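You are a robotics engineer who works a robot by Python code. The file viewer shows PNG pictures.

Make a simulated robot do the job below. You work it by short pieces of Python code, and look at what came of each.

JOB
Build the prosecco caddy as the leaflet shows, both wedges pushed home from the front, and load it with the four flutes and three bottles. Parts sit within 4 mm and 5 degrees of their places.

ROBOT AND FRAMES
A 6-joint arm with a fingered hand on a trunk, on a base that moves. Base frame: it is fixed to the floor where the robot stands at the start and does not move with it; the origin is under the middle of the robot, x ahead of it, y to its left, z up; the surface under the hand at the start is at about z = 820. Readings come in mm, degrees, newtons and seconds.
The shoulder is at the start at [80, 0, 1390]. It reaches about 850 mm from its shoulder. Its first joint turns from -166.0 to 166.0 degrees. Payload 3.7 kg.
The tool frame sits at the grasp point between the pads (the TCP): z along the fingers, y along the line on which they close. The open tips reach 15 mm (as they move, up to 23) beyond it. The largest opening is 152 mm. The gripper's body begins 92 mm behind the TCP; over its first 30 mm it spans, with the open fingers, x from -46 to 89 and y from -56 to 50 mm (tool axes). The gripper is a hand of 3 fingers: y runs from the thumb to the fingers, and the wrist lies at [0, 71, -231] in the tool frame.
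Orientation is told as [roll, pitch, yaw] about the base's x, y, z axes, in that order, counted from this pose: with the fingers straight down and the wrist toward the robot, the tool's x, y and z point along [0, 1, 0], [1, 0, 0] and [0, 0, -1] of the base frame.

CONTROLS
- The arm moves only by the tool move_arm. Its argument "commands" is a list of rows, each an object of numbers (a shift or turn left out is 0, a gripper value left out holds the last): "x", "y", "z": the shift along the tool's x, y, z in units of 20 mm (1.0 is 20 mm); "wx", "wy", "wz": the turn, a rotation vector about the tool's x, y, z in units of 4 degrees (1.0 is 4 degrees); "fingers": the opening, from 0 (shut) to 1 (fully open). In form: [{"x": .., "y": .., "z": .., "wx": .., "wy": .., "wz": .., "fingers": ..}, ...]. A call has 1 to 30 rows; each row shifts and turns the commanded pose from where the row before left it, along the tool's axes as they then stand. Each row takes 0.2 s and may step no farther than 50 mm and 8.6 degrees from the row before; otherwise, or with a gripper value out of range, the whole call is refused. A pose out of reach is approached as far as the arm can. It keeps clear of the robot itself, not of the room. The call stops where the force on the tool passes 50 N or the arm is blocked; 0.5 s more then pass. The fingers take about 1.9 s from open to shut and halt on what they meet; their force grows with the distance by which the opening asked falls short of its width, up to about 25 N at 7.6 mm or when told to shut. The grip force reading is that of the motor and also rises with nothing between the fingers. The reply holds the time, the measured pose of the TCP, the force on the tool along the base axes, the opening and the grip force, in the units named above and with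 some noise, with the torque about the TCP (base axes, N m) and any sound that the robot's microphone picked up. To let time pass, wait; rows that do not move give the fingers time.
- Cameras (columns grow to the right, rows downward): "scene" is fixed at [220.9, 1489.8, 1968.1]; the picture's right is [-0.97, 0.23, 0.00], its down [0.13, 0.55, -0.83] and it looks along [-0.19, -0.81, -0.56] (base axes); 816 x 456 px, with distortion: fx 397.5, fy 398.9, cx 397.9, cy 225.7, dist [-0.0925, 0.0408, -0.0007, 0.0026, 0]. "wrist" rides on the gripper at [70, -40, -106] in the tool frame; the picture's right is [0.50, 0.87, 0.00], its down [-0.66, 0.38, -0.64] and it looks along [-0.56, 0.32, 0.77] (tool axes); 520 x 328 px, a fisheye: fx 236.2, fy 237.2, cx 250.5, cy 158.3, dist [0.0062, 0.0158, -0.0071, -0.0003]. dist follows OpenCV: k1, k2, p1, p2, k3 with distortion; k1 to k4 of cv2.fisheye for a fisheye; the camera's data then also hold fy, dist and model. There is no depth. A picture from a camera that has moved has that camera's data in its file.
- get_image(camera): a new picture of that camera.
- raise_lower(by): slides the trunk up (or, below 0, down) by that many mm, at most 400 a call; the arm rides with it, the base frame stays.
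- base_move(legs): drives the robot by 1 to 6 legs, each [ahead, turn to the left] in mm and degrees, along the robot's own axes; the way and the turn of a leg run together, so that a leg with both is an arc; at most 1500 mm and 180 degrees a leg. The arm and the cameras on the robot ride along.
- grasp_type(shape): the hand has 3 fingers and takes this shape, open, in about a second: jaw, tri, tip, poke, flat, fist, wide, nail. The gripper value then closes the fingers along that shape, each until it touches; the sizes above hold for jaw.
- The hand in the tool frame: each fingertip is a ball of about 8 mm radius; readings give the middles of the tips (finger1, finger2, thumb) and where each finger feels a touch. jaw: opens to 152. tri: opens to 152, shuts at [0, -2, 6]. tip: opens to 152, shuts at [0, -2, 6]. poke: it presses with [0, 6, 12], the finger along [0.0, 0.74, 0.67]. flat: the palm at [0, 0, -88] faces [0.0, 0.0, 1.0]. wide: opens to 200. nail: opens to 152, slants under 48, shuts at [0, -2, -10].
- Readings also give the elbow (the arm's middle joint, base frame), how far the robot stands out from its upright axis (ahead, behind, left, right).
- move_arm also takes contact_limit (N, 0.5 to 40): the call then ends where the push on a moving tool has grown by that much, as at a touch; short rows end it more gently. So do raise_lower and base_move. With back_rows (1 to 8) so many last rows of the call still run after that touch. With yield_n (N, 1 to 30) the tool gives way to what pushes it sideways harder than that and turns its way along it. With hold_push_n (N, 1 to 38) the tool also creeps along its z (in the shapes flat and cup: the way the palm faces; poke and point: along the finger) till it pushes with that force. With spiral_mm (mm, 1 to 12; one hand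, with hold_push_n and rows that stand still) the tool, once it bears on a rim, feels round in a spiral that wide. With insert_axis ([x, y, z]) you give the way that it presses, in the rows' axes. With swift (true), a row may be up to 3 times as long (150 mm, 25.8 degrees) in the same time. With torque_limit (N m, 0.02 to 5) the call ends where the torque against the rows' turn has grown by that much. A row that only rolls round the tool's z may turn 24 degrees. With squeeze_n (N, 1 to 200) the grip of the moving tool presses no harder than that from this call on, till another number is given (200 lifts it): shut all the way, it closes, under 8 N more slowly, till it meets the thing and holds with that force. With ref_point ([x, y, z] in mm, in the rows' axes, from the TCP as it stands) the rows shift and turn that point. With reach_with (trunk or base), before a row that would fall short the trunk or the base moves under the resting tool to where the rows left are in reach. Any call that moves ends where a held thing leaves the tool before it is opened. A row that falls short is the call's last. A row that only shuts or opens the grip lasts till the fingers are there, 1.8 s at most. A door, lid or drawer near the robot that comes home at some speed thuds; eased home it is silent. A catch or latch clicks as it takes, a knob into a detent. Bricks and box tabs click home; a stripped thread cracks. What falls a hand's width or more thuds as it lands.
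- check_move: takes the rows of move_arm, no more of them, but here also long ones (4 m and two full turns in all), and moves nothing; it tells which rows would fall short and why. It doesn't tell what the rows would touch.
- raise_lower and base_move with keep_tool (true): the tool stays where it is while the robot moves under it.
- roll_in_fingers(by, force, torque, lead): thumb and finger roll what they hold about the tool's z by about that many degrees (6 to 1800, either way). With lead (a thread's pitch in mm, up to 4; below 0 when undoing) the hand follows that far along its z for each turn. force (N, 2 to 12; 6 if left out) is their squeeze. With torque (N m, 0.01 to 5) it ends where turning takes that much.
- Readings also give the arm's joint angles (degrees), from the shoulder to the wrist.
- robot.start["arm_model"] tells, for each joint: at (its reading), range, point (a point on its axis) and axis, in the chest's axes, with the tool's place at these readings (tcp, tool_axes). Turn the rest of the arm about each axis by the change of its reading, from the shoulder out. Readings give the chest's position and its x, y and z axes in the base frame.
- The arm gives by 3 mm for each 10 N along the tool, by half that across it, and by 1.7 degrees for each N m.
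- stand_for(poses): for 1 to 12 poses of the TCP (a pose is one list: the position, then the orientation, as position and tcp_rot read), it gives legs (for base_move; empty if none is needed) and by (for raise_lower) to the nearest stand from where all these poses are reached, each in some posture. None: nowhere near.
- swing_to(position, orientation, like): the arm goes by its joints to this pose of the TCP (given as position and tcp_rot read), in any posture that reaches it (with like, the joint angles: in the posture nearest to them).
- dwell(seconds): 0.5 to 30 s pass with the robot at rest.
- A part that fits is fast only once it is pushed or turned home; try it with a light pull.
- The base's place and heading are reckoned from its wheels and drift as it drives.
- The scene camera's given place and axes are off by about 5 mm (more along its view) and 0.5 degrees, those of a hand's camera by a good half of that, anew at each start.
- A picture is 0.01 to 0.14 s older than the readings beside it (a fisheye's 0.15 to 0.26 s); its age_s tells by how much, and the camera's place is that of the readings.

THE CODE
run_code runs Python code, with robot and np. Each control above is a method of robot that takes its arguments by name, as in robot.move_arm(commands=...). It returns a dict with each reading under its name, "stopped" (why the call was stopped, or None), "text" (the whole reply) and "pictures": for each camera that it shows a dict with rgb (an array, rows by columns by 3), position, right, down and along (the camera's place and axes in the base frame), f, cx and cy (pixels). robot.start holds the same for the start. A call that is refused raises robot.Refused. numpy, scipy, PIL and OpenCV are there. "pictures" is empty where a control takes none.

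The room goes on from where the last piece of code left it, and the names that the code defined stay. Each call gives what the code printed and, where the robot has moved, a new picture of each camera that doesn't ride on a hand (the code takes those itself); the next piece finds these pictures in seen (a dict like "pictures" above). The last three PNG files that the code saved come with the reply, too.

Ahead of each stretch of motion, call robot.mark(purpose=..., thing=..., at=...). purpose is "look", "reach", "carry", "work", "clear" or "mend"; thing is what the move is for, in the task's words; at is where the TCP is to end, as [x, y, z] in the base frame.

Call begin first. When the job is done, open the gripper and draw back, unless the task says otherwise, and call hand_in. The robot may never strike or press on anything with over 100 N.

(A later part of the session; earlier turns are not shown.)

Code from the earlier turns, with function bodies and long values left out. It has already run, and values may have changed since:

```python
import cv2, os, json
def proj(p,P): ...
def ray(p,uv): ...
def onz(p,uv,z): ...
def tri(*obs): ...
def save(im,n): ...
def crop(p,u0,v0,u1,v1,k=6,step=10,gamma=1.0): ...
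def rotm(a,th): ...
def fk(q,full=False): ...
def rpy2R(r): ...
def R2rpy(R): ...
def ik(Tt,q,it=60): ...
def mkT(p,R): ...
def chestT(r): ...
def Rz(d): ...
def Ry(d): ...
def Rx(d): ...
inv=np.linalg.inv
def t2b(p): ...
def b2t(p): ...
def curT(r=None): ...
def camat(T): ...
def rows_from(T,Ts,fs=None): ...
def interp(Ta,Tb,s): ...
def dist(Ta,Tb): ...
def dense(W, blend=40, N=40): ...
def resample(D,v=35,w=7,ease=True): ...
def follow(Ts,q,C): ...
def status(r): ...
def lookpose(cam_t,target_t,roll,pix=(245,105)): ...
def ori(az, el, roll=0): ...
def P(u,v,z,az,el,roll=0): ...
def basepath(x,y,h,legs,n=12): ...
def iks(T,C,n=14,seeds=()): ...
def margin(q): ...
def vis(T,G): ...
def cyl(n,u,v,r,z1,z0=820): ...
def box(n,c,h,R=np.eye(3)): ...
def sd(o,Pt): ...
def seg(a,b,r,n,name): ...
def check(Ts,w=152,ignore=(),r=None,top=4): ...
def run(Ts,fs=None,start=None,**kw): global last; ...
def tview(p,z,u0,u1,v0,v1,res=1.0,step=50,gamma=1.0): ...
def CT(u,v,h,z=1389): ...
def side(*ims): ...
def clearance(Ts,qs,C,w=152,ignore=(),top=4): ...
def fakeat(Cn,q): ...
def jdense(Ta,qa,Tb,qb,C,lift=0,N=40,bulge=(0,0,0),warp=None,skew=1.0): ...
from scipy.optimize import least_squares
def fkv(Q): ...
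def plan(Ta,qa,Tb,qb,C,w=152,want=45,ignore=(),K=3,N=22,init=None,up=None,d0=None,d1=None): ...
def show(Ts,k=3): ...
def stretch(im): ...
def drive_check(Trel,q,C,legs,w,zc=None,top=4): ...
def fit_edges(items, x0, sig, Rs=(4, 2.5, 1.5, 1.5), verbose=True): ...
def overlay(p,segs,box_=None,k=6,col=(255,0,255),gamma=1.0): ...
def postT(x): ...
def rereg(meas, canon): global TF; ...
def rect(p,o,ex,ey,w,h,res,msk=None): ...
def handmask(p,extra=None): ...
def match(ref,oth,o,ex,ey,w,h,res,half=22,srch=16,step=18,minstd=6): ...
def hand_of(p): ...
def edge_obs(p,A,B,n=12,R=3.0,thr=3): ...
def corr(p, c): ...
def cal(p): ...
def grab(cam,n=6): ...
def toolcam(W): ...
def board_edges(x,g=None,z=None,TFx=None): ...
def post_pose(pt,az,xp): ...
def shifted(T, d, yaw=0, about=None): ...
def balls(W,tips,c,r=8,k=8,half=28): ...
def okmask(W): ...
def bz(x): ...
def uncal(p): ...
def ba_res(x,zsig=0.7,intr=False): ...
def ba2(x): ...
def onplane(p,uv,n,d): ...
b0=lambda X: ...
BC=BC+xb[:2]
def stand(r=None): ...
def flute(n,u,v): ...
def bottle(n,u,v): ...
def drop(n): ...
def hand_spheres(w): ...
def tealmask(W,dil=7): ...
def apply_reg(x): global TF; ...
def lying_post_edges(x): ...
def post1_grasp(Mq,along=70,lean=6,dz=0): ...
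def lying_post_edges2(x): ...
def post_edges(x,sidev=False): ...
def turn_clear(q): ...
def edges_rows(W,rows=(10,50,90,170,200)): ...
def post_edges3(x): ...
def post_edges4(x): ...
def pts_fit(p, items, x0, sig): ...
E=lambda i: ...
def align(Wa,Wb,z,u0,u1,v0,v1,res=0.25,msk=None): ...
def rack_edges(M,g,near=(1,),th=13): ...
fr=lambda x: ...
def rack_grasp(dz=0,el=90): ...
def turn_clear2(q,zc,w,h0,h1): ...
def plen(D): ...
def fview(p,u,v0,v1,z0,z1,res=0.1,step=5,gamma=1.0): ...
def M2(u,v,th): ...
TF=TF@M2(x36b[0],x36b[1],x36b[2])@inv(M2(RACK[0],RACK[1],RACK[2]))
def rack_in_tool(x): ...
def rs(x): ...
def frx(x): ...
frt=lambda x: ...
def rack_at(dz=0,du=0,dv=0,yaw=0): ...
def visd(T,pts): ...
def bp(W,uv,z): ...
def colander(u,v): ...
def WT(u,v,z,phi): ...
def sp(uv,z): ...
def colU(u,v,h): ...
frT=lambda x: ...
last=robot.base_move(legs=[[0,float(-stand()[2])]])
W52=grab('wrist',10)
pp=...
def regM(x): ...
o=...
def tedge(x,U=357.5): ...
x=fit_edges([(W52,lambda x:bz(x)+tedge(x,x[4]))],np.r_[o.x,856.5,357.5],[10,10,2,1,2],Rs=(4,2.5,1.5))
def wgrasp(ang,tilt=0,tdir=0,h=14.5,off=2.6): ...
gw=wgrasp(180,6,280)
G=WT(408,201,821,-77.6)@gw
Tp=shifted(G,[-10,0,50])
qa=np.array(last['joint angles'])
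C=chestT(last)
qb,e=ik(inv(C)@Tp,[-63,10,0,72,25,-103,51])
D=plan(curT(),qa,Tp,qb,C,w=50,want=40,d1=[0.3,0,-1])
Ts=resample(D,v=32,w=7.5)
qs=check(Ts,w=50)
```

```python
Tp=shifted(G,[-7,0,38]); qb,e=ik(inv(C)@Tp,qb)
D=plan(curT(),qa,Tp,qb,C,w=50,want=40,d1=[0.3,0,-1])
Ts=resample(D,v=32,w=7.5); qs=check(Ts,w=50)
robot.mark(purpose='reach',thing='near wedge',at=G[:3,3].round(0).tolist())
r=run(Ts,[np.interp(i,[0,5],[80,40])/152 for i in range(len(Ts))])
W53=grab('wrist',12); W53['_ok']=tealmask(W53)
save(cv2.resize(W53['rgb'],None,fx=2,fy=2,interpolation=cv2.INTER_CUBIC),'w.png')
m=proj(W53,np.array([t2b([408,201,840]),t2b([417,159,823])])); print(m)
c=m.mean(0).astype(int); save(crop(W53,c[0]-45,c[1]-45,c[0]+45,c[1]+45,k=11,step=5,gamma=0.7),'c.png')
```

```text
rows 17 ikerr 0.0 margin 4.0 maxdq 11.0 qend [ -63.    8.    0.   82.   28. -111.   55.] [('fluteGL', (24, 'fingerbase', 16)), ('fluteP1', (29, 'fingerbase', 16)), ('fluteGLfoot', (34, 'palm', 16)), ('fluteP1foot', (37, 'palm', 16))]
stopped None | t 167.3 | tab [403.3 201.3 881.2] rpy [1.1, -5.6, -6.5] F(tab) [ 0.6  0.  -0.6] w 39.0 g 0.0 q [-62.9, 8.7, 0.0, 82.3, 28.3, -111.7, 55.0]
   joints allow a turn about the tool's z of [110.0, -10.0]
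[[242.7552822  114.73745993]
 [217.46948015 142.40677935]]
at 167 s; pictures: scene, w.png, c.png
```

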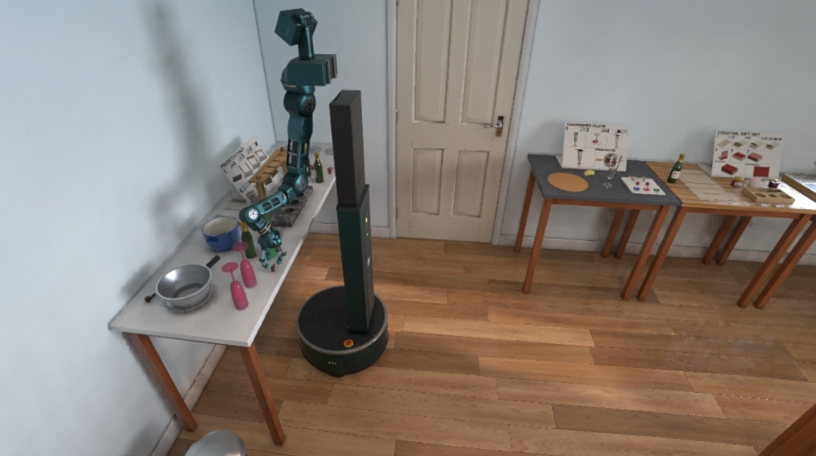

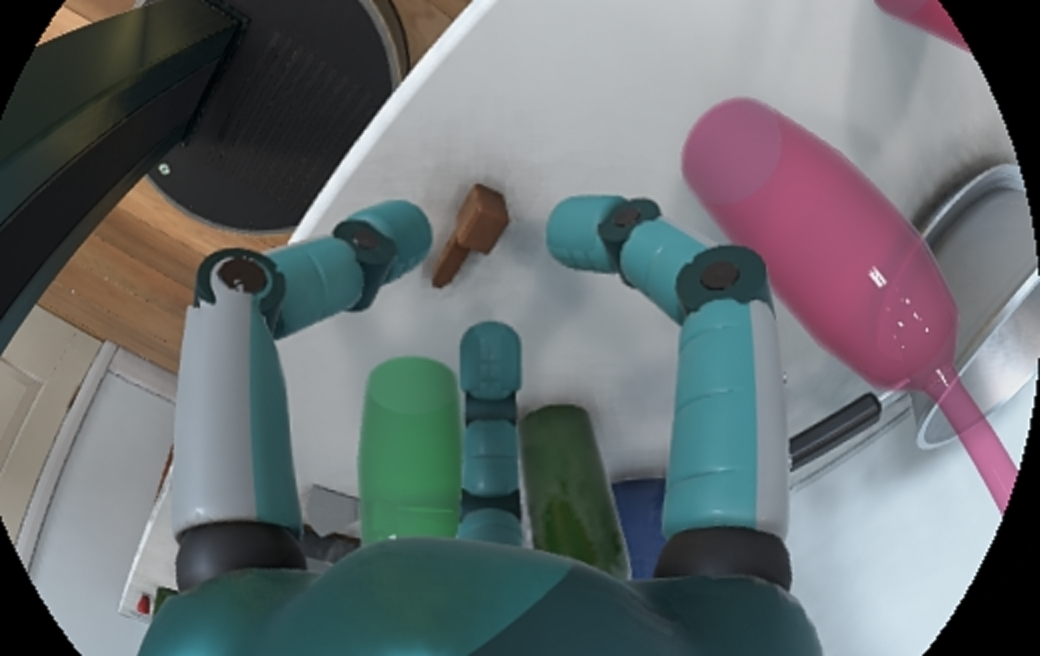

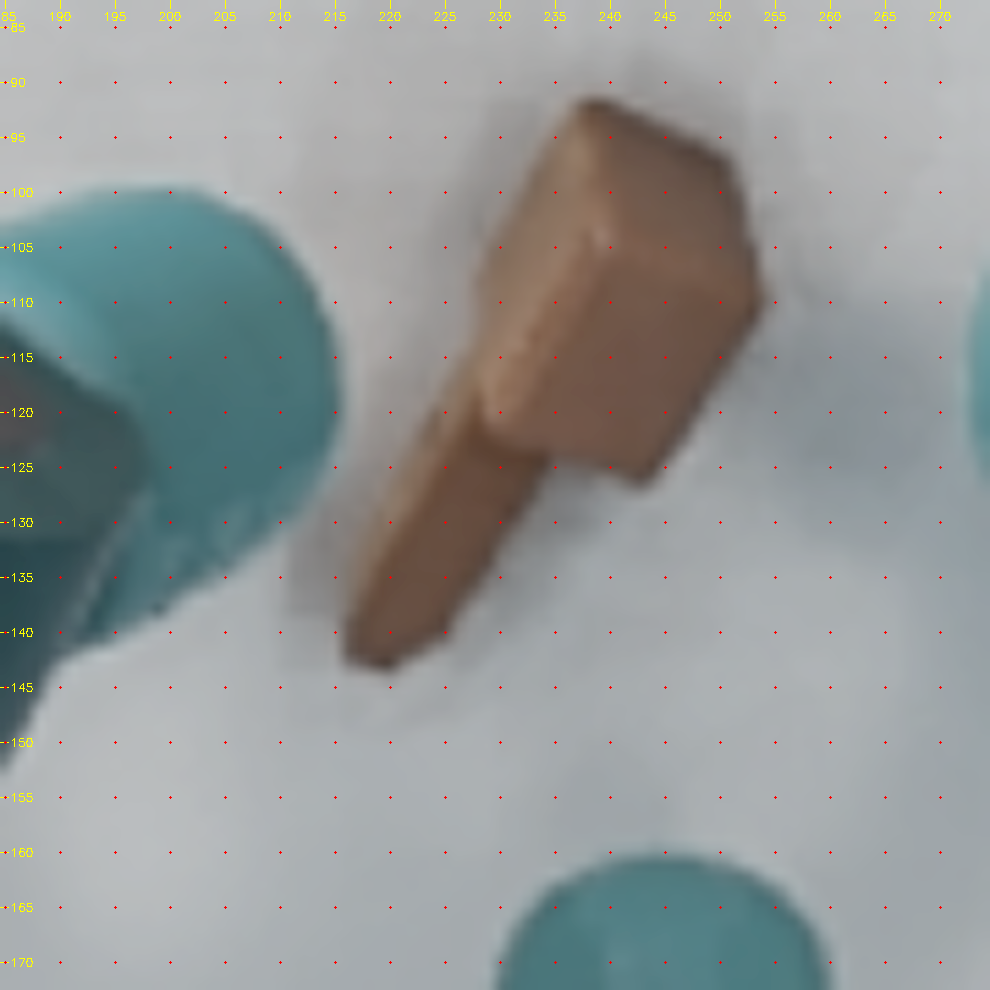

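```python
pp=[((-1,-1,0),(237.5,90.8)),((-1,1,0),(251,96.7)),((-1,1,1),(254.4,110)),((1,1,1),(243.3,127.7)),((1,-1,1),(227.8,122.2)),((-1,-1,1),(239.3,104.5)),((1,-1,0),(227.3,108))]
def rs(x):
    M=WT(x[0],x[1],x[6],x[2]); return np.r_[np.concatenate([proj(W53,(M@[a[0]*x[3]/2,a[1]*x[4]/2,a[2]*x[5],1])[None,:3]).ravel()-b for a,b in pp]),(x[6]-821)*3]
o=least_squares(rs,[408,201,-77,16,12,19,821]); print(o.x.round(2),o.fun.round(1))
Mw=WT(o.x[0],o.x[1],821,o.x[2])
for h in(3,5,7,9):
    print(h,[(inv(Mw)@np.r_[np.ravel(onz(W53,uv,821+h)),1])[:2].round(1).tolist() for uv in[(215.7,143),(220.5,143.8),(225.5,140.3),(234.5,124),(219.5,133),(227.5,120)]])
print('bottom right edge',[(inv(Mw)@np.r_[np.ravel(onz(W53,uv,821)),1])[:2].round(1).tolist() for uv in[(227.5,114),(220,128),(217.5,134)]])
print('tri tip',tri((W53,(218,143.5)),(W52,(305.5,79.3))))
print('tri head',tri((W53,(241.2,116)),(W52,(284.3,75))))
```

```text
[406.94 200.1  -76.5   16.89  12.2   21.15 821.  ] [-0.1 -0.1  0.2  0.2 -0.3  0.4 -0.3  0.4  0.5  0.1 -0.4 -0.7  0.4 -0.1 -0. ]
3 [[42.8, -1.3], [41.9, 2.9], [36.6, 5.3], [18.3, 4.8], [31.7, -2.6], [17.2, -2.1]]
5 [[41.4, -1.9], [40.5, 2.3], [35.3, 4.6], [17.1, 4.2], [30.4, -3.2], [16.1, -2.7]]
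7 [[39.9, -2.5], [39.0, 1.6], [33.9, 3.9], [16.0, 3.5], [29.1, -3.8], [14.9, -3.3]]
9 [[38.5, -3.0], [37.6, 1.0], [32.5, 3.3], [14.8, 2.8], [27.8, -4.4], [13.8, -3.9]]
bottom right edge [[13.7, -3.8], [28.8, -3.5], [35.4, -2.9]]
tri tip (array([447.5,  25.2, 824.8]), [0.0, 0.0])
tri head (array([450.6,  68.4, 843.8]), [0.3, 0.3])
at 167 s; pictures: none, as the robot has not moved
```

```python
WG=dict(L=16.9,W=12.2,H=21.2,tip=41,tw=7.4)
def wedge_edges(M,which=None):
    f=lambda a,b,c:(M@[a,b,c,1])[:3]; l,w,h=8.45,6.1,21.2; E=[]
    for s in(-1,1):
        E+=[(f(-l+1.5,s*w,h),f(l-1.5,s*w,h),5),(f(s*l,-w+1.5,h),f(s*l,w-1.5,h),4)]
    E+=[(f(12,3.7,8.3),f(34,3.7,6),8),(f(12,-3.7,0),f(34,-3.7,0),8),(f(41,-1.5,4.6),f(41,1.5,4.6),2)]
    return E
G=WT(406.9,200.1,821,-76.5)@gw
Ta=curT(); Ts=[interp(Ta,shifted(G,[0,0,6]),0.25),interp(Ta,shifted(G,[0,0,6]),0.7),shifted(G,[0,0,6]),shifted(G,[0,0,1.5]),G]
r=run(Ts,[38/152,36/152,34/152,34/152,34/152]); print(r['fingertips'])
W54=grab('wrist',8)
save(overlay(W54,wedge_edges(WT(406.9,200.1,821,-76.5)),box_=(170,90,320,220),k=7,gamma=0.8),'o.png')
```

```text
stopped None | t 168.7 | tab [408.4 201.1 841.3] rpy [1.0, -6.1, -5.4] F(tab) [-0.2 -0.3  0.7] w 33.0 g 0.1 q [-62.4, 10.6, 0.0, 71.0, 25.8, -103.7, 48.8]
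   joints allow a turn about the tool's z of [110.0, -230.0]
[[22.0, 13.5, 7.0], [-22.3, 11.3, 6.0], [-0.3, -24.5, 6.1]]
at 169 s; pictures: scene, o.png
```

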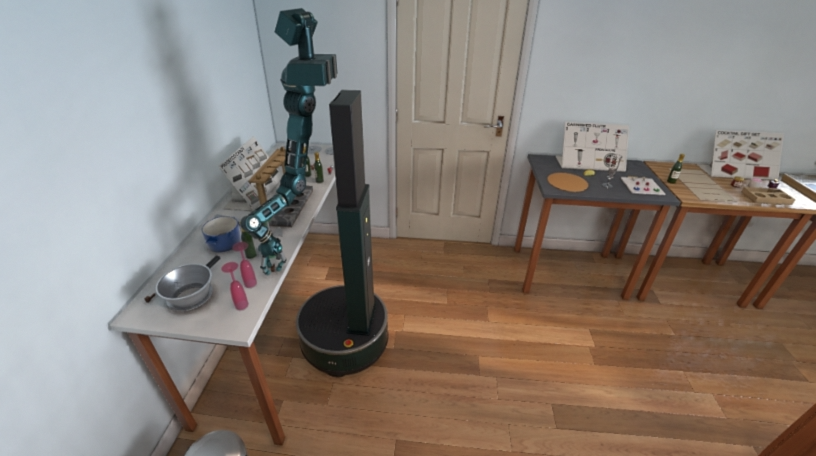

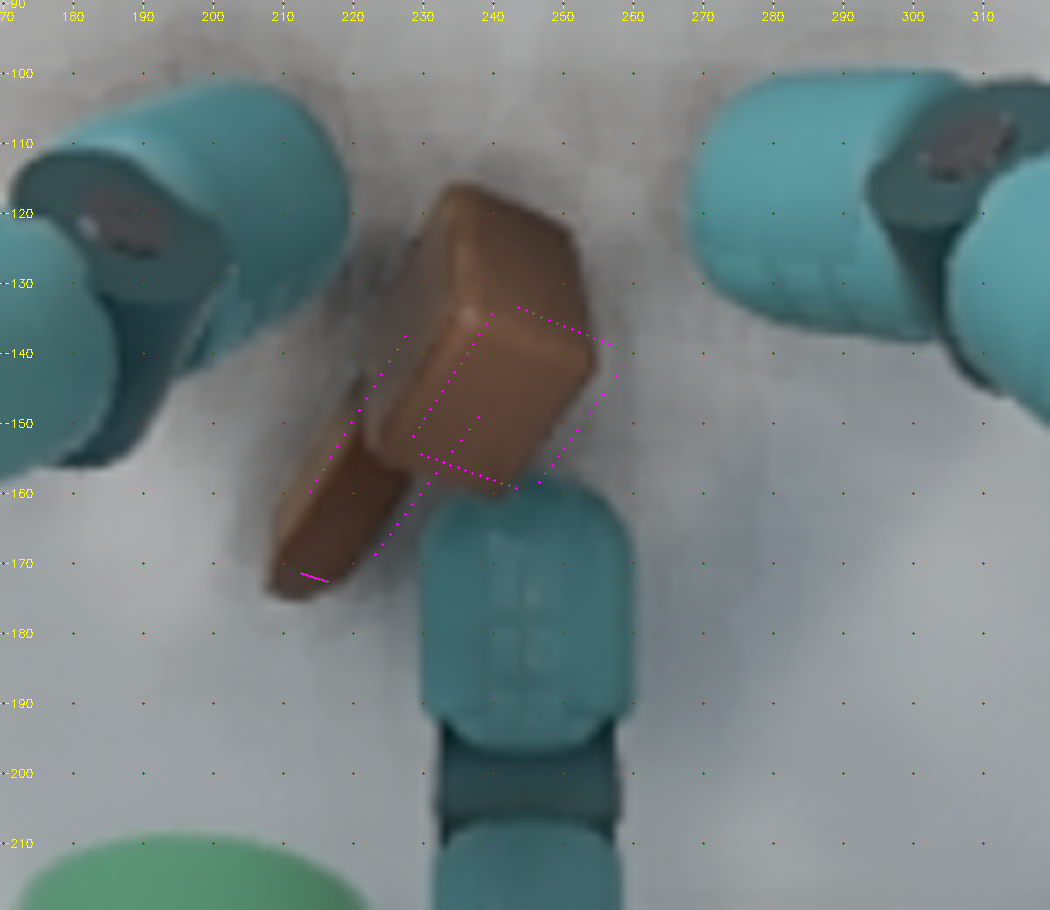

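```python
x=fit_edges([(W54,lambda x:wedge_edges(WT(x[0],x[1],821,x[2])))],[405.3,199,-76.5],[3,3,3],Rs=(4,2.5,1.5))
G=WT(x[0],x[1],821,x[2])@wgrasp(180,6,280,off=3.0); print(b2t(G[:3,3]),dist(G,curT()))
assert dist(G,curT())[0]<5
rows=rows_from(curT(),[G],[28/152])+[{'fingers':8/152},{},{},{}]
last=robot.move_arm(commands=rows,squeeze_n=6); status(last); print(last['fingertips'])
W55=grab('wrist',8)
save(overlay(W55,wedge_edges(WT(x[0],x[1],821,x[2])),box_=(170,90,320,220),k=7,gamma=0.8),'o.png')
```

```text
fit [405.62 197.8  -75.11] sd [0.12 0.2  0.44] rms px 0.63 n 24
[407.93701632 198.29598141 841.7759527 ] (np.float64(2.8375994544559258), np.float64(1.36676817018325))
stopped None | t 170.3 | tab [406.8 198.1 841.8] rpy [1.0, -6.0, -4.3] F(tab) [0.3 0.  0.2] w 19.0 g 4.3 q [-62.4, 10.1, 0.0, 71.8, 25.5, -104.5, 48.0]
   mean force [-0.16, 0.16, 0.19]
   touch [[11.8, 0.8, 4.7], [-10.6, 3.0, 10.4], [0.5, -11.1, 6.4]]
   joints allow a turn about the tool's z of [120.0, -230.0]
[[12.9, 8.2, 5.1], [-12.3, 6.8, 5.3], [-0.5, -16.6, 6.3]]
at 170 s; pictures: scene, o.png
```

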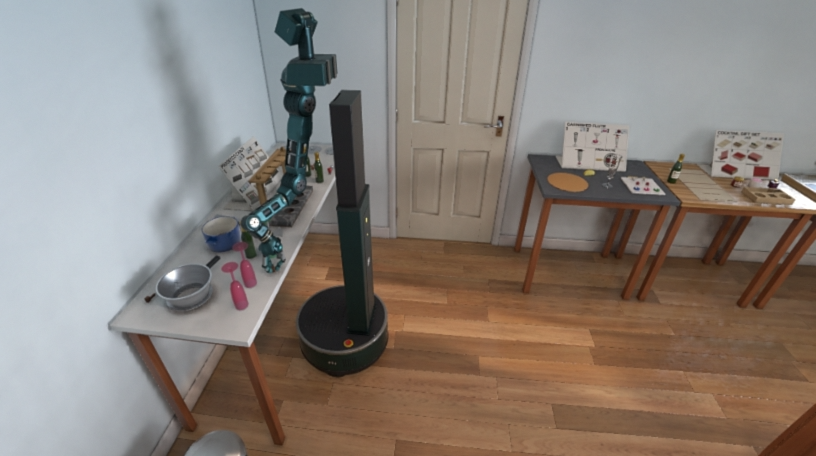

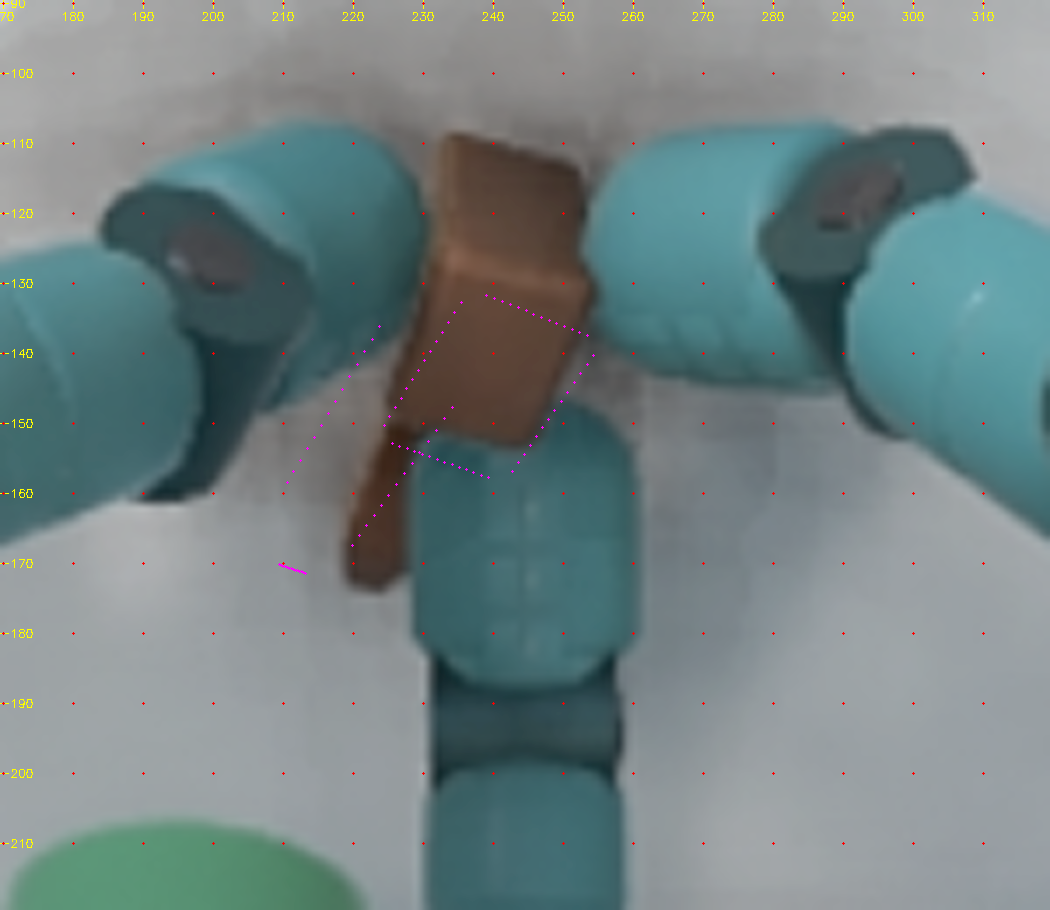

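```python
robot.mark(purpose='carry',thing='near wedge',at=t2b([530,-492,1100]).round(0).tolist())
Ta=curT(); r=run([Ta,Ta,shifted(Ta,[0,0,4]),shifted(Ta,[-2,0,14]),shifted(Ta,[-4,0,26]),shifted(Ta,[-5,0,32])]); print(r['fingertips'])
W56=grab('wrist',10)
save(crop(W56,195,95,285,190,k=11,step=5,gamma=0.7),'c.png')
```

```text
stopped None | t 172.0 | tab [402.5 196.6 872.4] rpy [0.9, -6.0, -4.3] F(tab) [-0.5 -0.2 -0.4] w 19.0 g 4.2 q [-63.1, 8.3, 0.0, 81.2, 26.8, -111.1, 52.2]
   touch [[12.3, 0.5, 4.4], [-10.5, 2.9, 10.8], [1.0, -11.6, 6.1]]
   joints allow a turn about the tool's z of [110.0, -10.0]
[[13.8, 7.6, 4.9], [-12.3, 6.8, 5.3], [-0.5, -16.6, 6.3]]
at 172 s; pictures: scene, c.png
```

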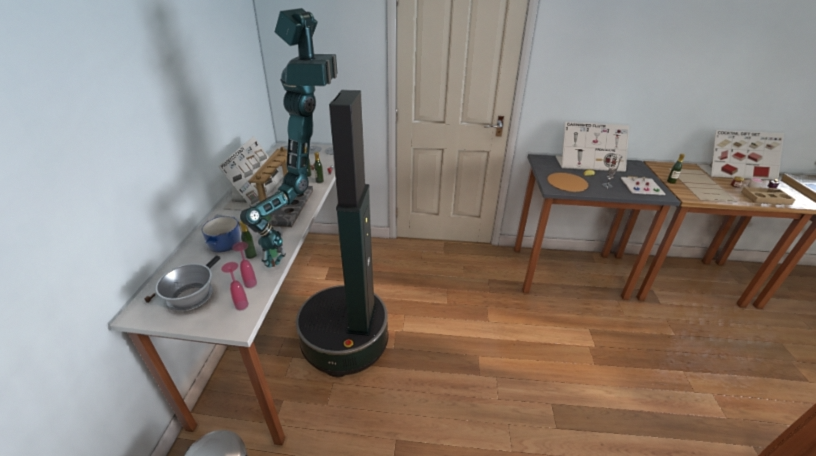

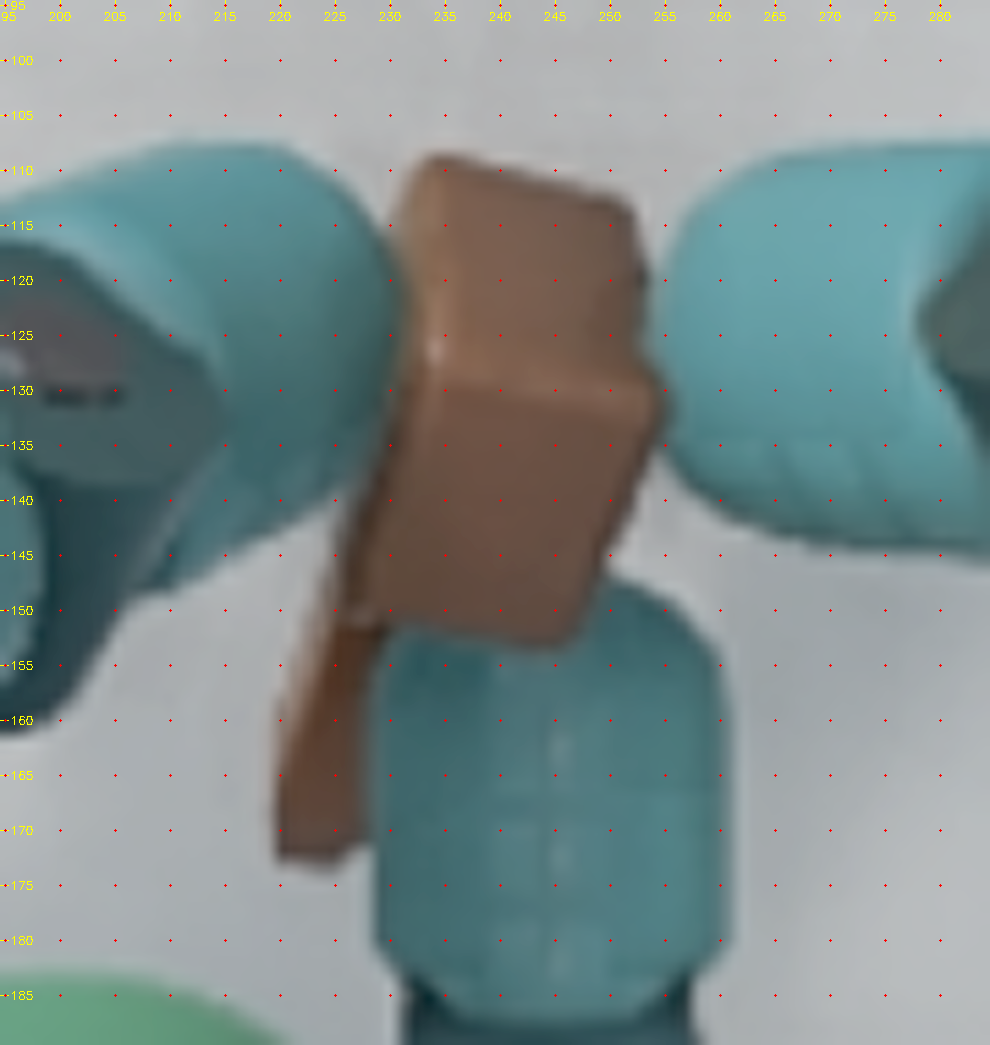

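```python
l,w,h=8.45,6.1,21.2
pp=[((-l,-w,0),(233.3,108.0)),((-l,w,0),(252,112.6)),((-l,w,h),(255.6,130.5)),((l,w,h),(246,154.7)),((l,-w,h),(226.3,151.4)),((-l,-w,h),(234,126.5)),((41,-2.1,4.6),(219.5,173)),((41,2.1,4.6),(225.3,173.9))]
Tg=G.copy(); Wt=toolcam(W56)
T55=mkT(t2b([406.8,198.1,841.8]),rpy2R([1.0,-6.0,-4.3]))
def wM(x): return inv(T55)@TF@mkT(x[:3],Rz(x[5])@Ry(x[4])@Rx(x[3]))
def rs(x,k=1): return np.r_[np.concatenate([proj(Wt,(wM(x)@[*a,1])[None,:3]).ravel()-b for a,b in pp]),k*(x[2]-821)*0.5,k*x[3]*0.2,k*x[4]*0.2]
for k in(0,1,20):
    o=least_squares(rs,[406,200,821,0,0,-65],args=(k,)); print(k,o.x.round(2),o.fun.round(1))
o=least_squares(rs,[406,200,821,0,0,-65],args=(1,)); Hw=wM(o.x)
HELD=[((Hw@[a,0,4,1])[:3],5,'wedge') for a in(0,12,24,36)]
def wedge_at(tipU,v,dz=0): return WT(tipU-41,v,1080.5+dz,0)@inv(Hw)
C=chestT(last); qa=np.array(last['joint angles'])
Tb=wedge_at(566.3-22,-492.2,16); qb,e=ik(inv(C)@Tb,[56,29,0,100,-17,-101,-154]); print(qb.round(0),e,b2t(Tb[:3,3]))
qc,e=ik(inv(C)@wedge_at(576,-492.2),qb); print(qc.round(0),clearance([wedge_at(576,-492.2)],[qc],C,19,ignore=('rack',)))
D=plan(curT(),qa,Tb,qb,C,w=19,want=45,d0=[-0.3,0,1],d1=[1,-0.3,-0.3],K=4)
Ts=resample(D,v=38,w=8); qs=check(Ts,w=19,top=6); show(Ts,2); print(qs[::2].round(0))
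```

```text
0 [402.06 200.4  823.42   1.31  -2.44 -64.11] [-0.4 -0.  -0.1  0.   0.1  0.7  0.3  0.2 -0.3 -0.6  0.2 -0.3  0.2 -0.   0.1  0.1  0.   0.  -0. ]
1 [402.66 199.8  822.32   1.19  -2.64 -64.18] [-0.4  0.3 -0.3  0.2 -0.   0.6  0.2 -0.  -0.1 -0.8  0.3 -0.2  0.2 -0.2  0.1 -0.1  0.7  0.2 -0.5]
20 [402.99 199.37 821.02   0.04  -0.28 -63.9 ] [-0.6  0.4 -0.6  0.1 -0.2  1.7  0.2 -0.1  0.1 -0.4  0.3  1.2  0.5 -2.2  0.2 -2.2  0.2  0.1 -1.1]
[  54.   30.    0.  102.  -28. -106. -149.] 0.02977818286150519 [ 507.53040522 -488.81023967 1115.73765326]
[  50.   31.    0.   96.  -29. -102. -144.] [('postRten', (-10, 'wedge', 0)), ('postR', (12, 'wedge', 0)), ('fluteGRfoot', (80, 'thumb', 0)), ('column', (82, 'upper', 0))]
rows 34 ikerr 0.0 margin 4.0 maxdq 11.0 qend [  54.   30.    0.  102.  -28. -106. -149.] [('rack', (15, 'wedge', 33)), ('postRten', (22, 'wedge', 33)), ('fluteGLfoot', (29, 'fingerbase', 4)), ('fluteGL', (30, 'fingerbase', 0)), ('fluteP1foot', (33, 'finger', 6)), ('postR', (35, 'wedge', 33))]
[[400, 201, 881], [394, 216, 920], [400, 224, 971], [420, 223, 1022], [451, 214, 1066], [489, 193, 1097], [531, 158, 1114], [572, 107, 1122], [607, 42, 1126], [631, -27, 1130], [643, -100, 1137], [641, -173, 1144], [626, -245, 1151], [598, -313, 1154], [560, -376, 1151], [516, -434, 1141], [499, -483, 1120]]
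[[ -64.    7.    0.   85.   27. -111.   51.]
 [ -65.    0.    0.  101.   26. -111.   46.]
 [ -63.   -5.    0.  115.   25. -110.   35.]
 [ -57.   -9.    0.  126.   24. -110.   19.]
 [ -49.  -11.    0.  133.   21. -109.    0.]
 [ -39.  -11.    0.  137.   18. -109.  -21.]
 [ -28.   -9.    0.  139.   14. -109.  -43.]
 [ -18.   -6.    0.  141.    8. -109.  -64.]
 [  -8.   -2.    0.  141.    2. -109.  -84.]
 [   0.    1.    0.  142.   -4. -109. -100.]
 [   8.    5.    0.  142.  -10. -109. -113.]
 [  15.    8.    0.  141.  -15. -109. -125.]
 [  22.   12.    0.  140.  -21. -109. -135.]
 [  29.   15.    0.  137.  -25. -109. -144.]
 [  38.   18.    0.  131.  -29. -109. -151.]
 [  46.   22.    0.  122.  -31. -108. -155.]
 [  53.   28.    0.  106.  -29. -106. -151.]]
at 172 s; pictures: none, as the robot has not moved
```

```python
robot.mark(purpose='carry',thing='near wedge',at=wedge_at(576,-492.2)[:3,3].round(0).tolist())
Ts=resample(D,v=42,w=8.4); print(len(Ts))
if len(Ts)>30: Ts=resample(D,v=48,w=10.5); print(len(Ts))
rows=rows_from(curT(),Ts); mx=max(np.linalg.norm([r['wx'],r['wy'],r['wz']])*4 for r in rows); md=max(np.linalg.norm([r['x'],r['y'],r['z']])*20 for r in rows); print(mx,md)
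cm=robot.check_move(commands=rows[:30])['text']; print(cm); assert 'every row is in reach' in cm and len(Ts)<=30
r=run(Ts,swift=bool(mx>8.55 or md>49.5)); print(r['fingertips'])
W57=grab('wrist',12); W57['_ok']=tealmask(W57)
save(overlay(W57,frT([575.1,-326.8,-90,1080.5]),box_=(0,0,520,328),k=2),'o.png')
save(crop(W57,165,95,285,235,k=8,step=5,gamma=0.7),'c.png')
```

```text
31
27
10.144433586281323 46.36190325165507
every row is in reach
fingertips at the last pose, as now bent (base frame): [[320.0, -604.0, 1111.0], [342.0, -618.0, 1109.0], [319.0, -632.0, 1107.0]]
stopped None | t 177.9 | tab [ 510.3 -488.1 1114.4] rpy [3.9, -4.5, 59.7] F(tab) [-0.5 -0.7  0.4] w 18.9 g 6.4 q [52.8, 30.2, 0.0, 101.5, -28.9, -106.1, -148.4]
   touch [[11.8, 1.1, 4.3], [-11.2, 3.0, 10.9], [0.7, -10.4, 6.0]]
   joints allow a turn about the tool's z of [20.0, -30.0]
[[13.8, 7.6, 4.9], [-11.9, 6.2, 5.3], [-0.5, -16.6, 6.3]]
at 178 s; pictures: scene, o.png, c.png
```

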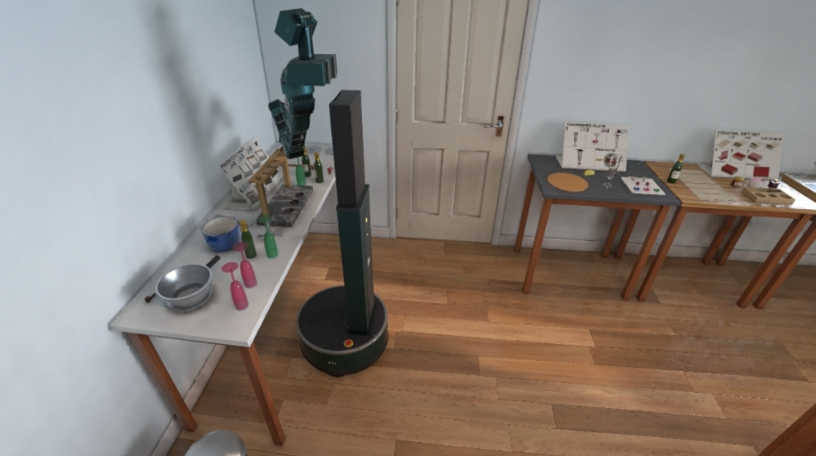

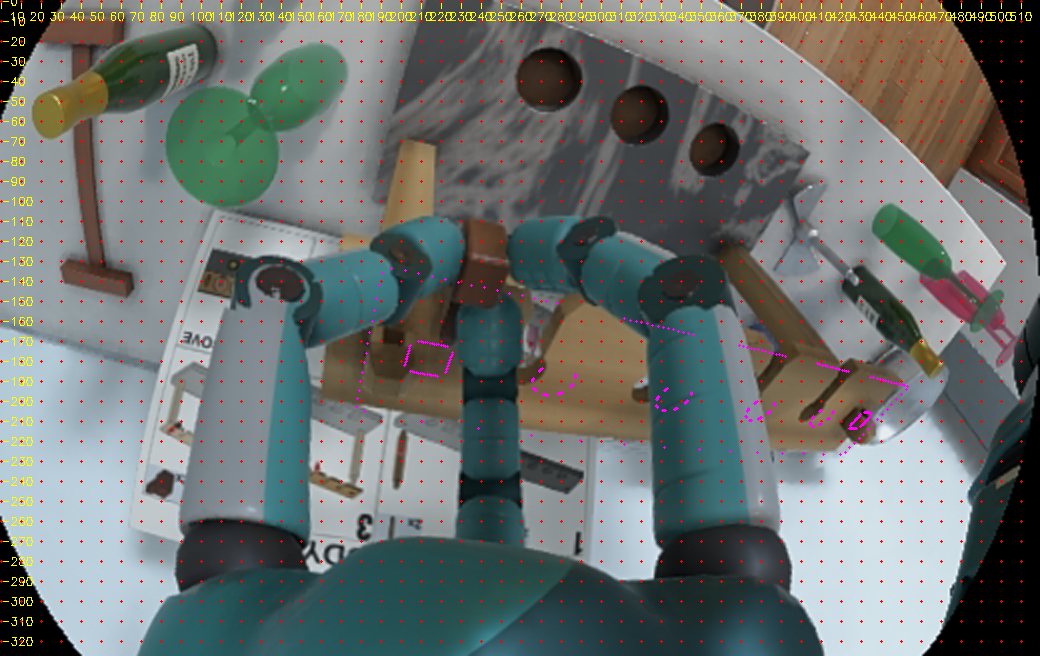

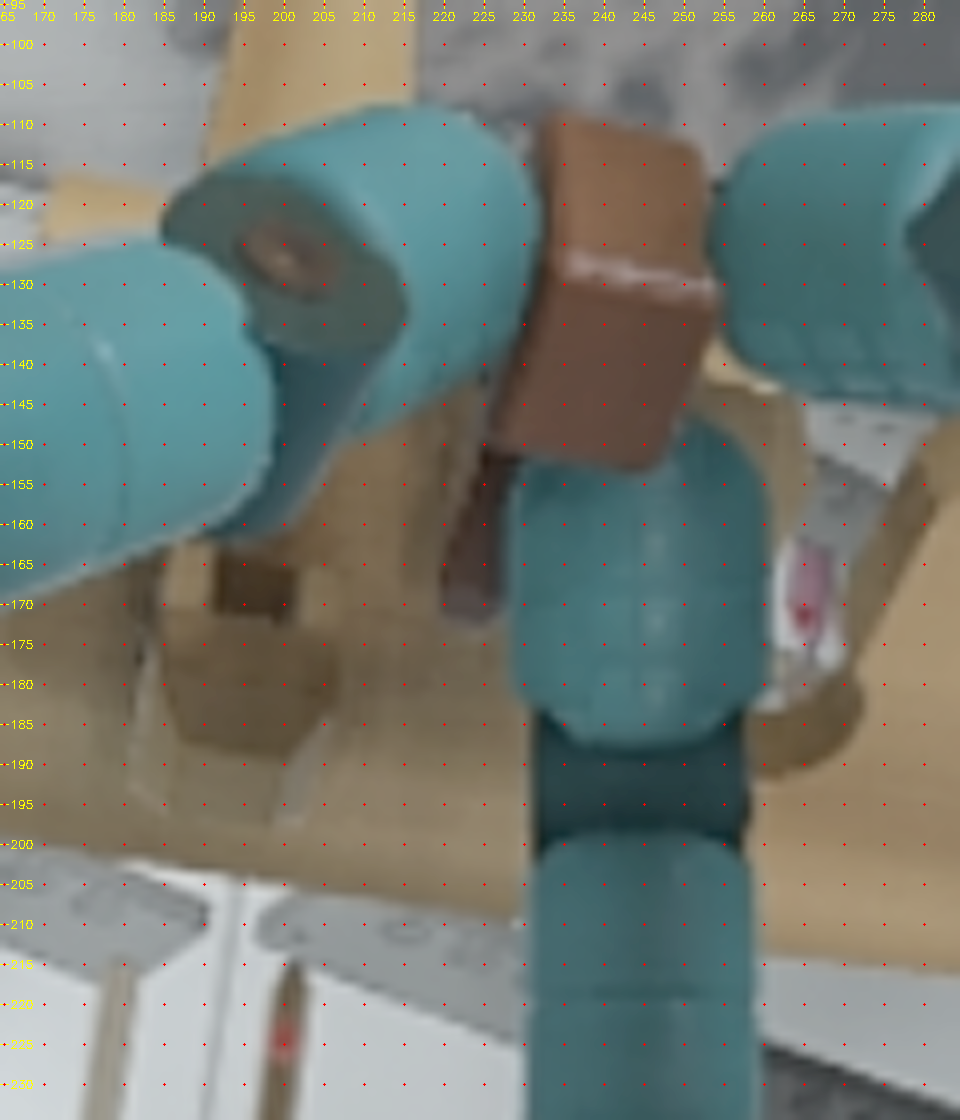

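```python
def tealmask2(W,dil=5):
    rgb=W['rgb'].astype(int); teal=(rgb[...,1]-rgb[...,0]>12)&(rgb[...,2]-rgb[...,0]>10)&(abs(rgb[...,1]-rgb[...,2])<22)
    m=np.zeros((328,520),np.uint8)
    for poly in ([(113,135),(150,125),(185,118),(215,105),(232,120),(200,158),(155,172),(155,275),(88,290),(90,250)],[(252,110),(305,105),(345,130),(365,140),(392,260),(396,290),(325,290),(322,170),(290,150),(252,140)],[(228,108),(254,110),(262,150),(262,275),(228,275)],[(60,327),(90,285),(160,283),(200,266),(290,273),(400,290),(418,327)]): cv2.fillPoly(m,[np.array(poly)],1)
    return ~(cv2.dilate((teal|(m>0)|(rgb.sum(2)<6)).astype(np.uint8),np.ones((dil,dil),np.uint8))>0)
W57['_ok']=tealmask2(W57)
pp=[((483.4,-410.2),(273.5,39.5)),((483.4,-326.8),(319,57)),((483.4,-243.4),(356.5,74.5))]
o=least_squares(lambda x:np.concatenate([proj(W57,(regM(x)@[a[0],a[1],856.5,1])[None,:3]).ravel()-b for a,b in pp]),[0,0,0]); print(o.x.round(1),o.fun.round(1))
xb=fit_edges([(W57,bz)],np.r_[o.x,856.5],[10,10,2,1],Rs=(4,2.5,1.5))
print('mortise top edge',bp(W57,(191,171.2),1089),bp(W57,(202,172),1089),'rack corner',bp(W57,(171.7,116.3),1080.5),bp(W57,(160.5,197),1080.5))
xk=fit_edges([(W57,frT)],[575.1-3,-326.8-15,-90+xb[2],1080.5],[5,5,2,3],Rs=(5,3,2,1.5))
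save(overlay(W57,frT(xk)+bz(xb),box_=(140,0,470,240),k=4),'o.png')
```

```text
[ -4.7 -18.7  -0.4] [ 0.  -0.1 -0.   0.2 -0.  -0.1]
fit [ -4.6  -17.97  -0.47 856.78] sd [0.14 0.17 0.08 0.36] rms px 0.3 n 84
mortise top edge [ 563.3 -513.  1089. ] [ 562.  -504.4 1089. ] rack corner [ 523.5 -535.1 1080.5] [ 610.2 -535.8 1080.5]
fit [ 571.69 -343.99  -90.09 1080.12] sd [0.25 0.18 0.07 0.22] rms px 0.54 n 53
at 178 s; pictures: o.png
```

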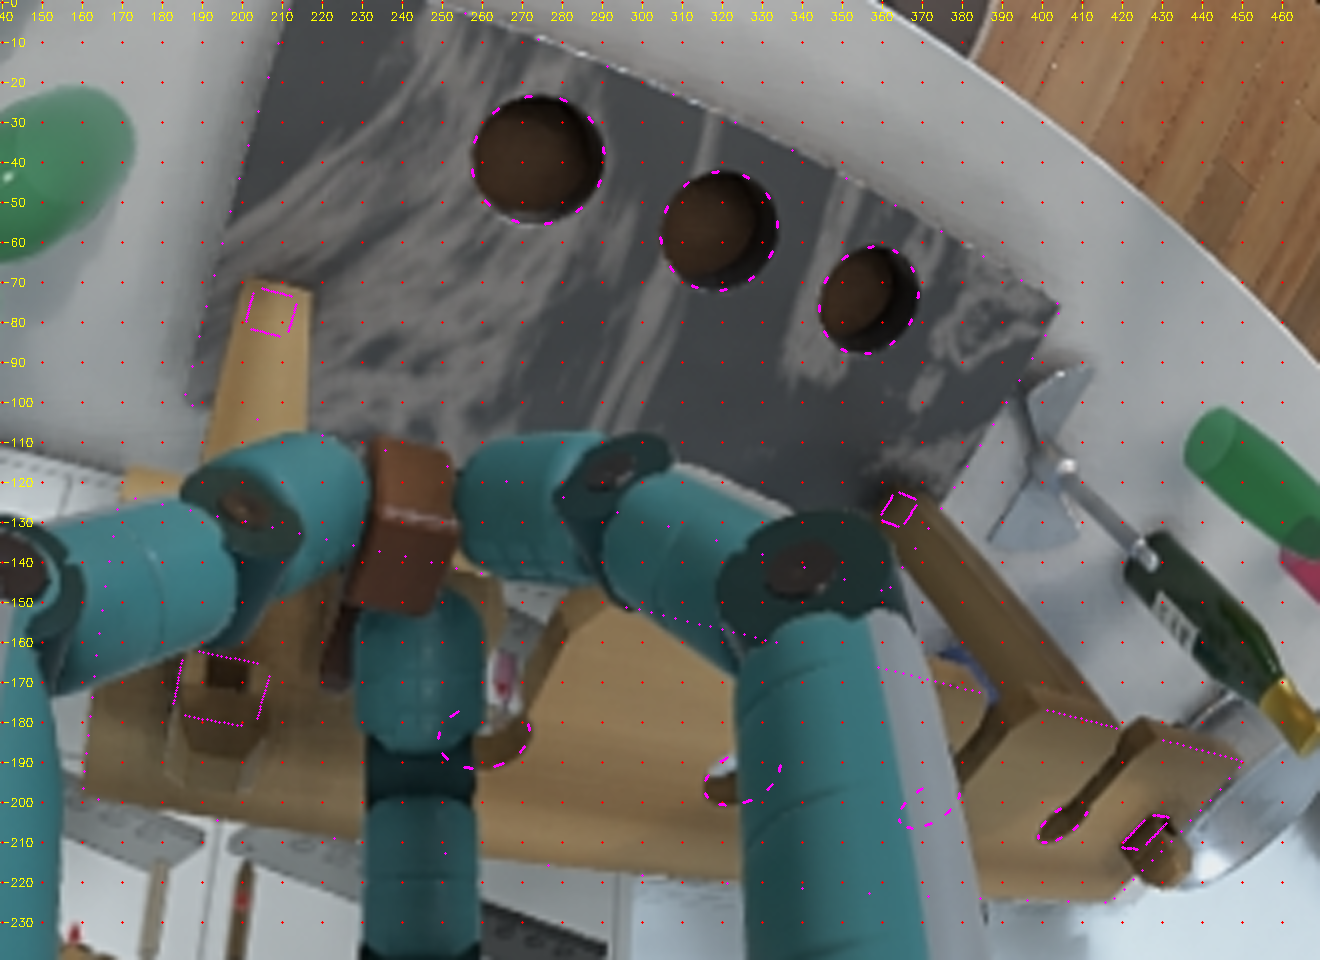

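```python
def reg_rack(xk):
    global TF
    TF=TF@M2(xk[0],xk[1],xk[2])@inv(M2(575.1,-326.8,-90)); print('stand',stand())
reg_rack(xk); ZR=1080.1
Wt=toolcam(W57)
pp=[((-l,-w,0),(233.5,108.0)),((-l,w,0),(252,112.5)),((-l,w,h),(255.0,130.0)),((l,w,h),(246.3,154.0)),((l,-w,h),(226.5,150.7)),((-l,-w,h),(234.2,126.0)),((41,-2.1,4.6),(219.5,172)),((41,2.1,4.6),(225.5,173))]
Hw0=Hw.copy()
def wM(x): return Hw0@mkT(x[:3],Rz(x[5])@Ry(x[4])@Rx(x[3]))
def rs(x): return np.r_[np.concatenate([proj(Wt,(wM(x)@[*a,1])[None,:3]).ravel()-b for a,b in pp])/0.4,x[:3]/0.7,x[3:]/2]
o=least_squares(rs,np.zeros(6)); print(o.x.round(2)); Hw=wM(o.x)
def wedge_at(tipU,v,dz=0): return WT(tipU-41,v,ZR+dz,0)@inv(Hw)
VM=-491.8
Ta=curT(); Ts=resample(dense([Ta,wedge_at(566.3-13,VM,5),wedge_at(566.3-5,VM,1.8)],blend=6),v=10,w=3); qs=check(Ts,19); show(Ts,1)
r=run(Ts)
W58=grab('wrist',16); W58['_ok']=tealmask2(W58)
xk=fit_edges([(W58,frT)],[575.1,-326.8,-90,1080.1],[5,5,2,3],Rs=(4,2,1.5))
print('wedge',[(inv(TF)@curT()@Hw@[a,0,0,1])[:3].round(1).tolist() for a in(-8,41)])
save(crop(W58,190,135,250,215,k=13,step=5,gamma=0.6),'c.png')
```

```text
stand [ 211.   -82.3   -0.7 1479.8]
[-0.14  0.08 -0.42  0.2   0.3   0.02]
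rows 5 ikerr 0.0 margin 10.0 maxdq 2.0 qend [  53.   31.    0.   96.  -28. -101. -146.] [('rack', (1, 'wedge', 4)), ('postRten', (5, 'wedge', 4)), ('postR', (14, 'wedge', 4)), ('column', (82, 'upper', 0))]
[[514, -474, 1113], [515, -480, 1110], [517, -487, 1105], [522, -488, 1103], [525, -488, 1102]]
stopped None | t 179.4 | tab [ 525.4 -488.  1101.6] rpy [2.9, -4.1, 59.9] F(tab) [-1.   0.4  0.2] w 18.9 g 4.7 q [53.3, 31.4, 0.0, 95.8, -27.6, -101.3, -145.9]
   touch [[12.0, 0.2, 4.5], [-11.0, 2.1, 12.1], [0.8, -11.6, 5.6]]
   joints allow a turn about the tool's z of [30.0, -30.0]
fit [ 573.4 -325.7  -89.9 1080.8] sd [0.21 0.16 0.06 0.17] rms px 0.4 n 60
wedge [[513.2, -491.5, 1081.9], [562.2, -491.2, 1082.0]]
at 179 s; pictures: scene, c.png
```

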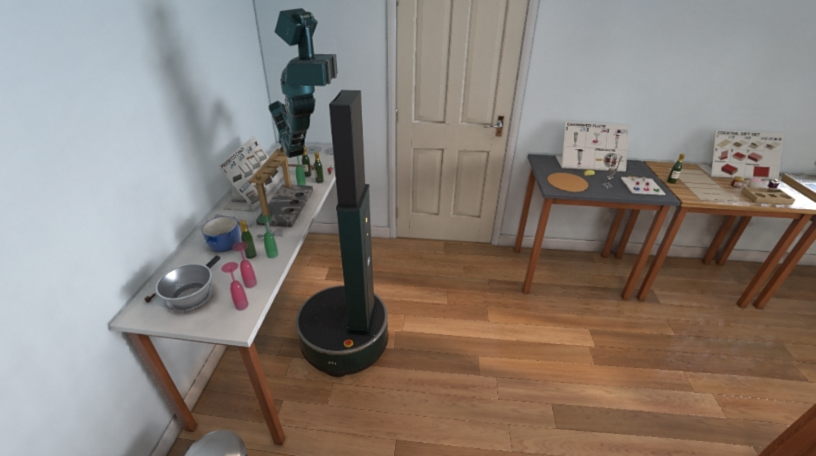

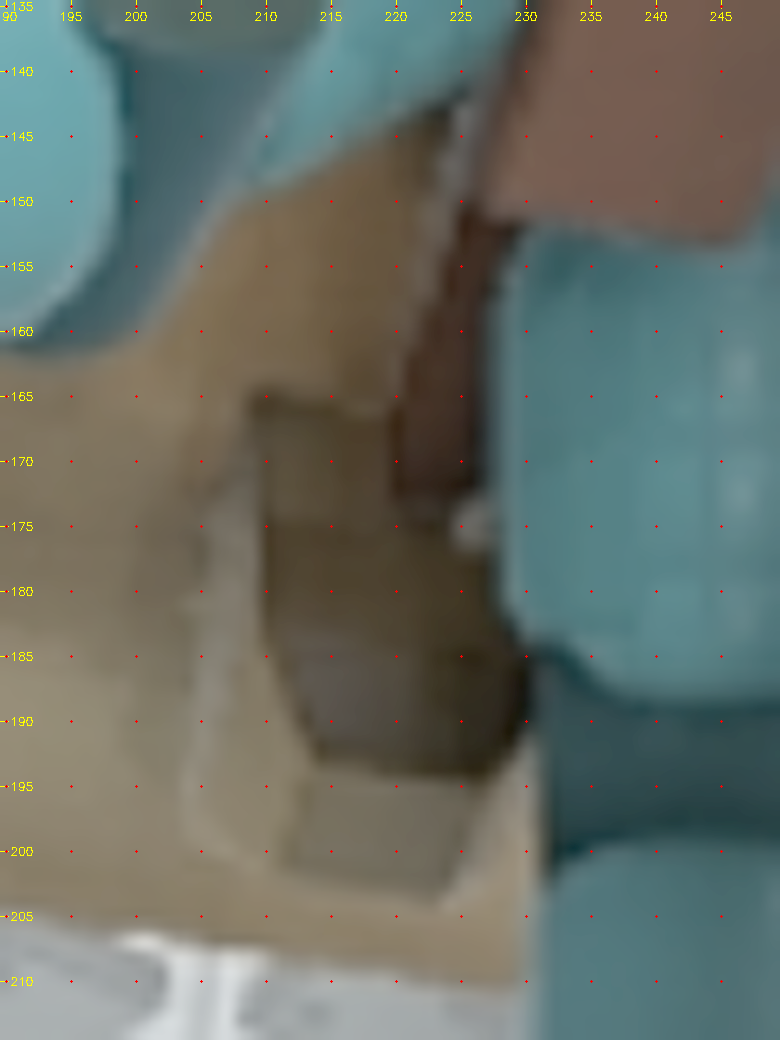

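```python
robot.mark(purpose='work',thing='wedge into the right post',at=shifted(curT(),[14,0,-0.6])[:3,3].round(0).tolist())
Ta=curT(); Ts=[shifted(Ta,[d,0,-0.6]) for d in(2,4.5,7,9.5,12,14)]
r=run(Ts,contact_limit=2.5); print(r['fingertips'])
W59=grab('wrist',16); W59['_ok']=tealmask2(W59)
print('wedge',[(inv(TF)@curT()@Hw@[a,0,0,1])[:3].round(1).tolist() for a in(-8,41)])
save(crop(W59,185,100,275,205,k=10,step=5,gamma=0.6),'c.png')
```

```text
stopped None | t 181.1 | tab [ 540.3 -488.5 1101.5] rpy [2.9, -4.1, 59.9] F(tab) [-0.5 -1.1 -0.1] w 19.4 g 5.1 q [51.7, 32.6, 0.0, 93.3, -28.3, -100.7, -144.1]
   touch [[12.3, 2.3, 3.4], [-11.7, 3.6, 9.2], [1.0, -11.2, 5.8]]
   joints allow a turn about the tool's z of [30.0, -30.0]
[[12.8, 8.1, 4.7], [-11.4, 7.3, 4.4], [-0.5, -17.2, 5.1]]
wedge [[528.1, -491.9, 1081.8], [577.1, -491.7, 1081.9]]
at 181 s; pictures: scene, c.png
```

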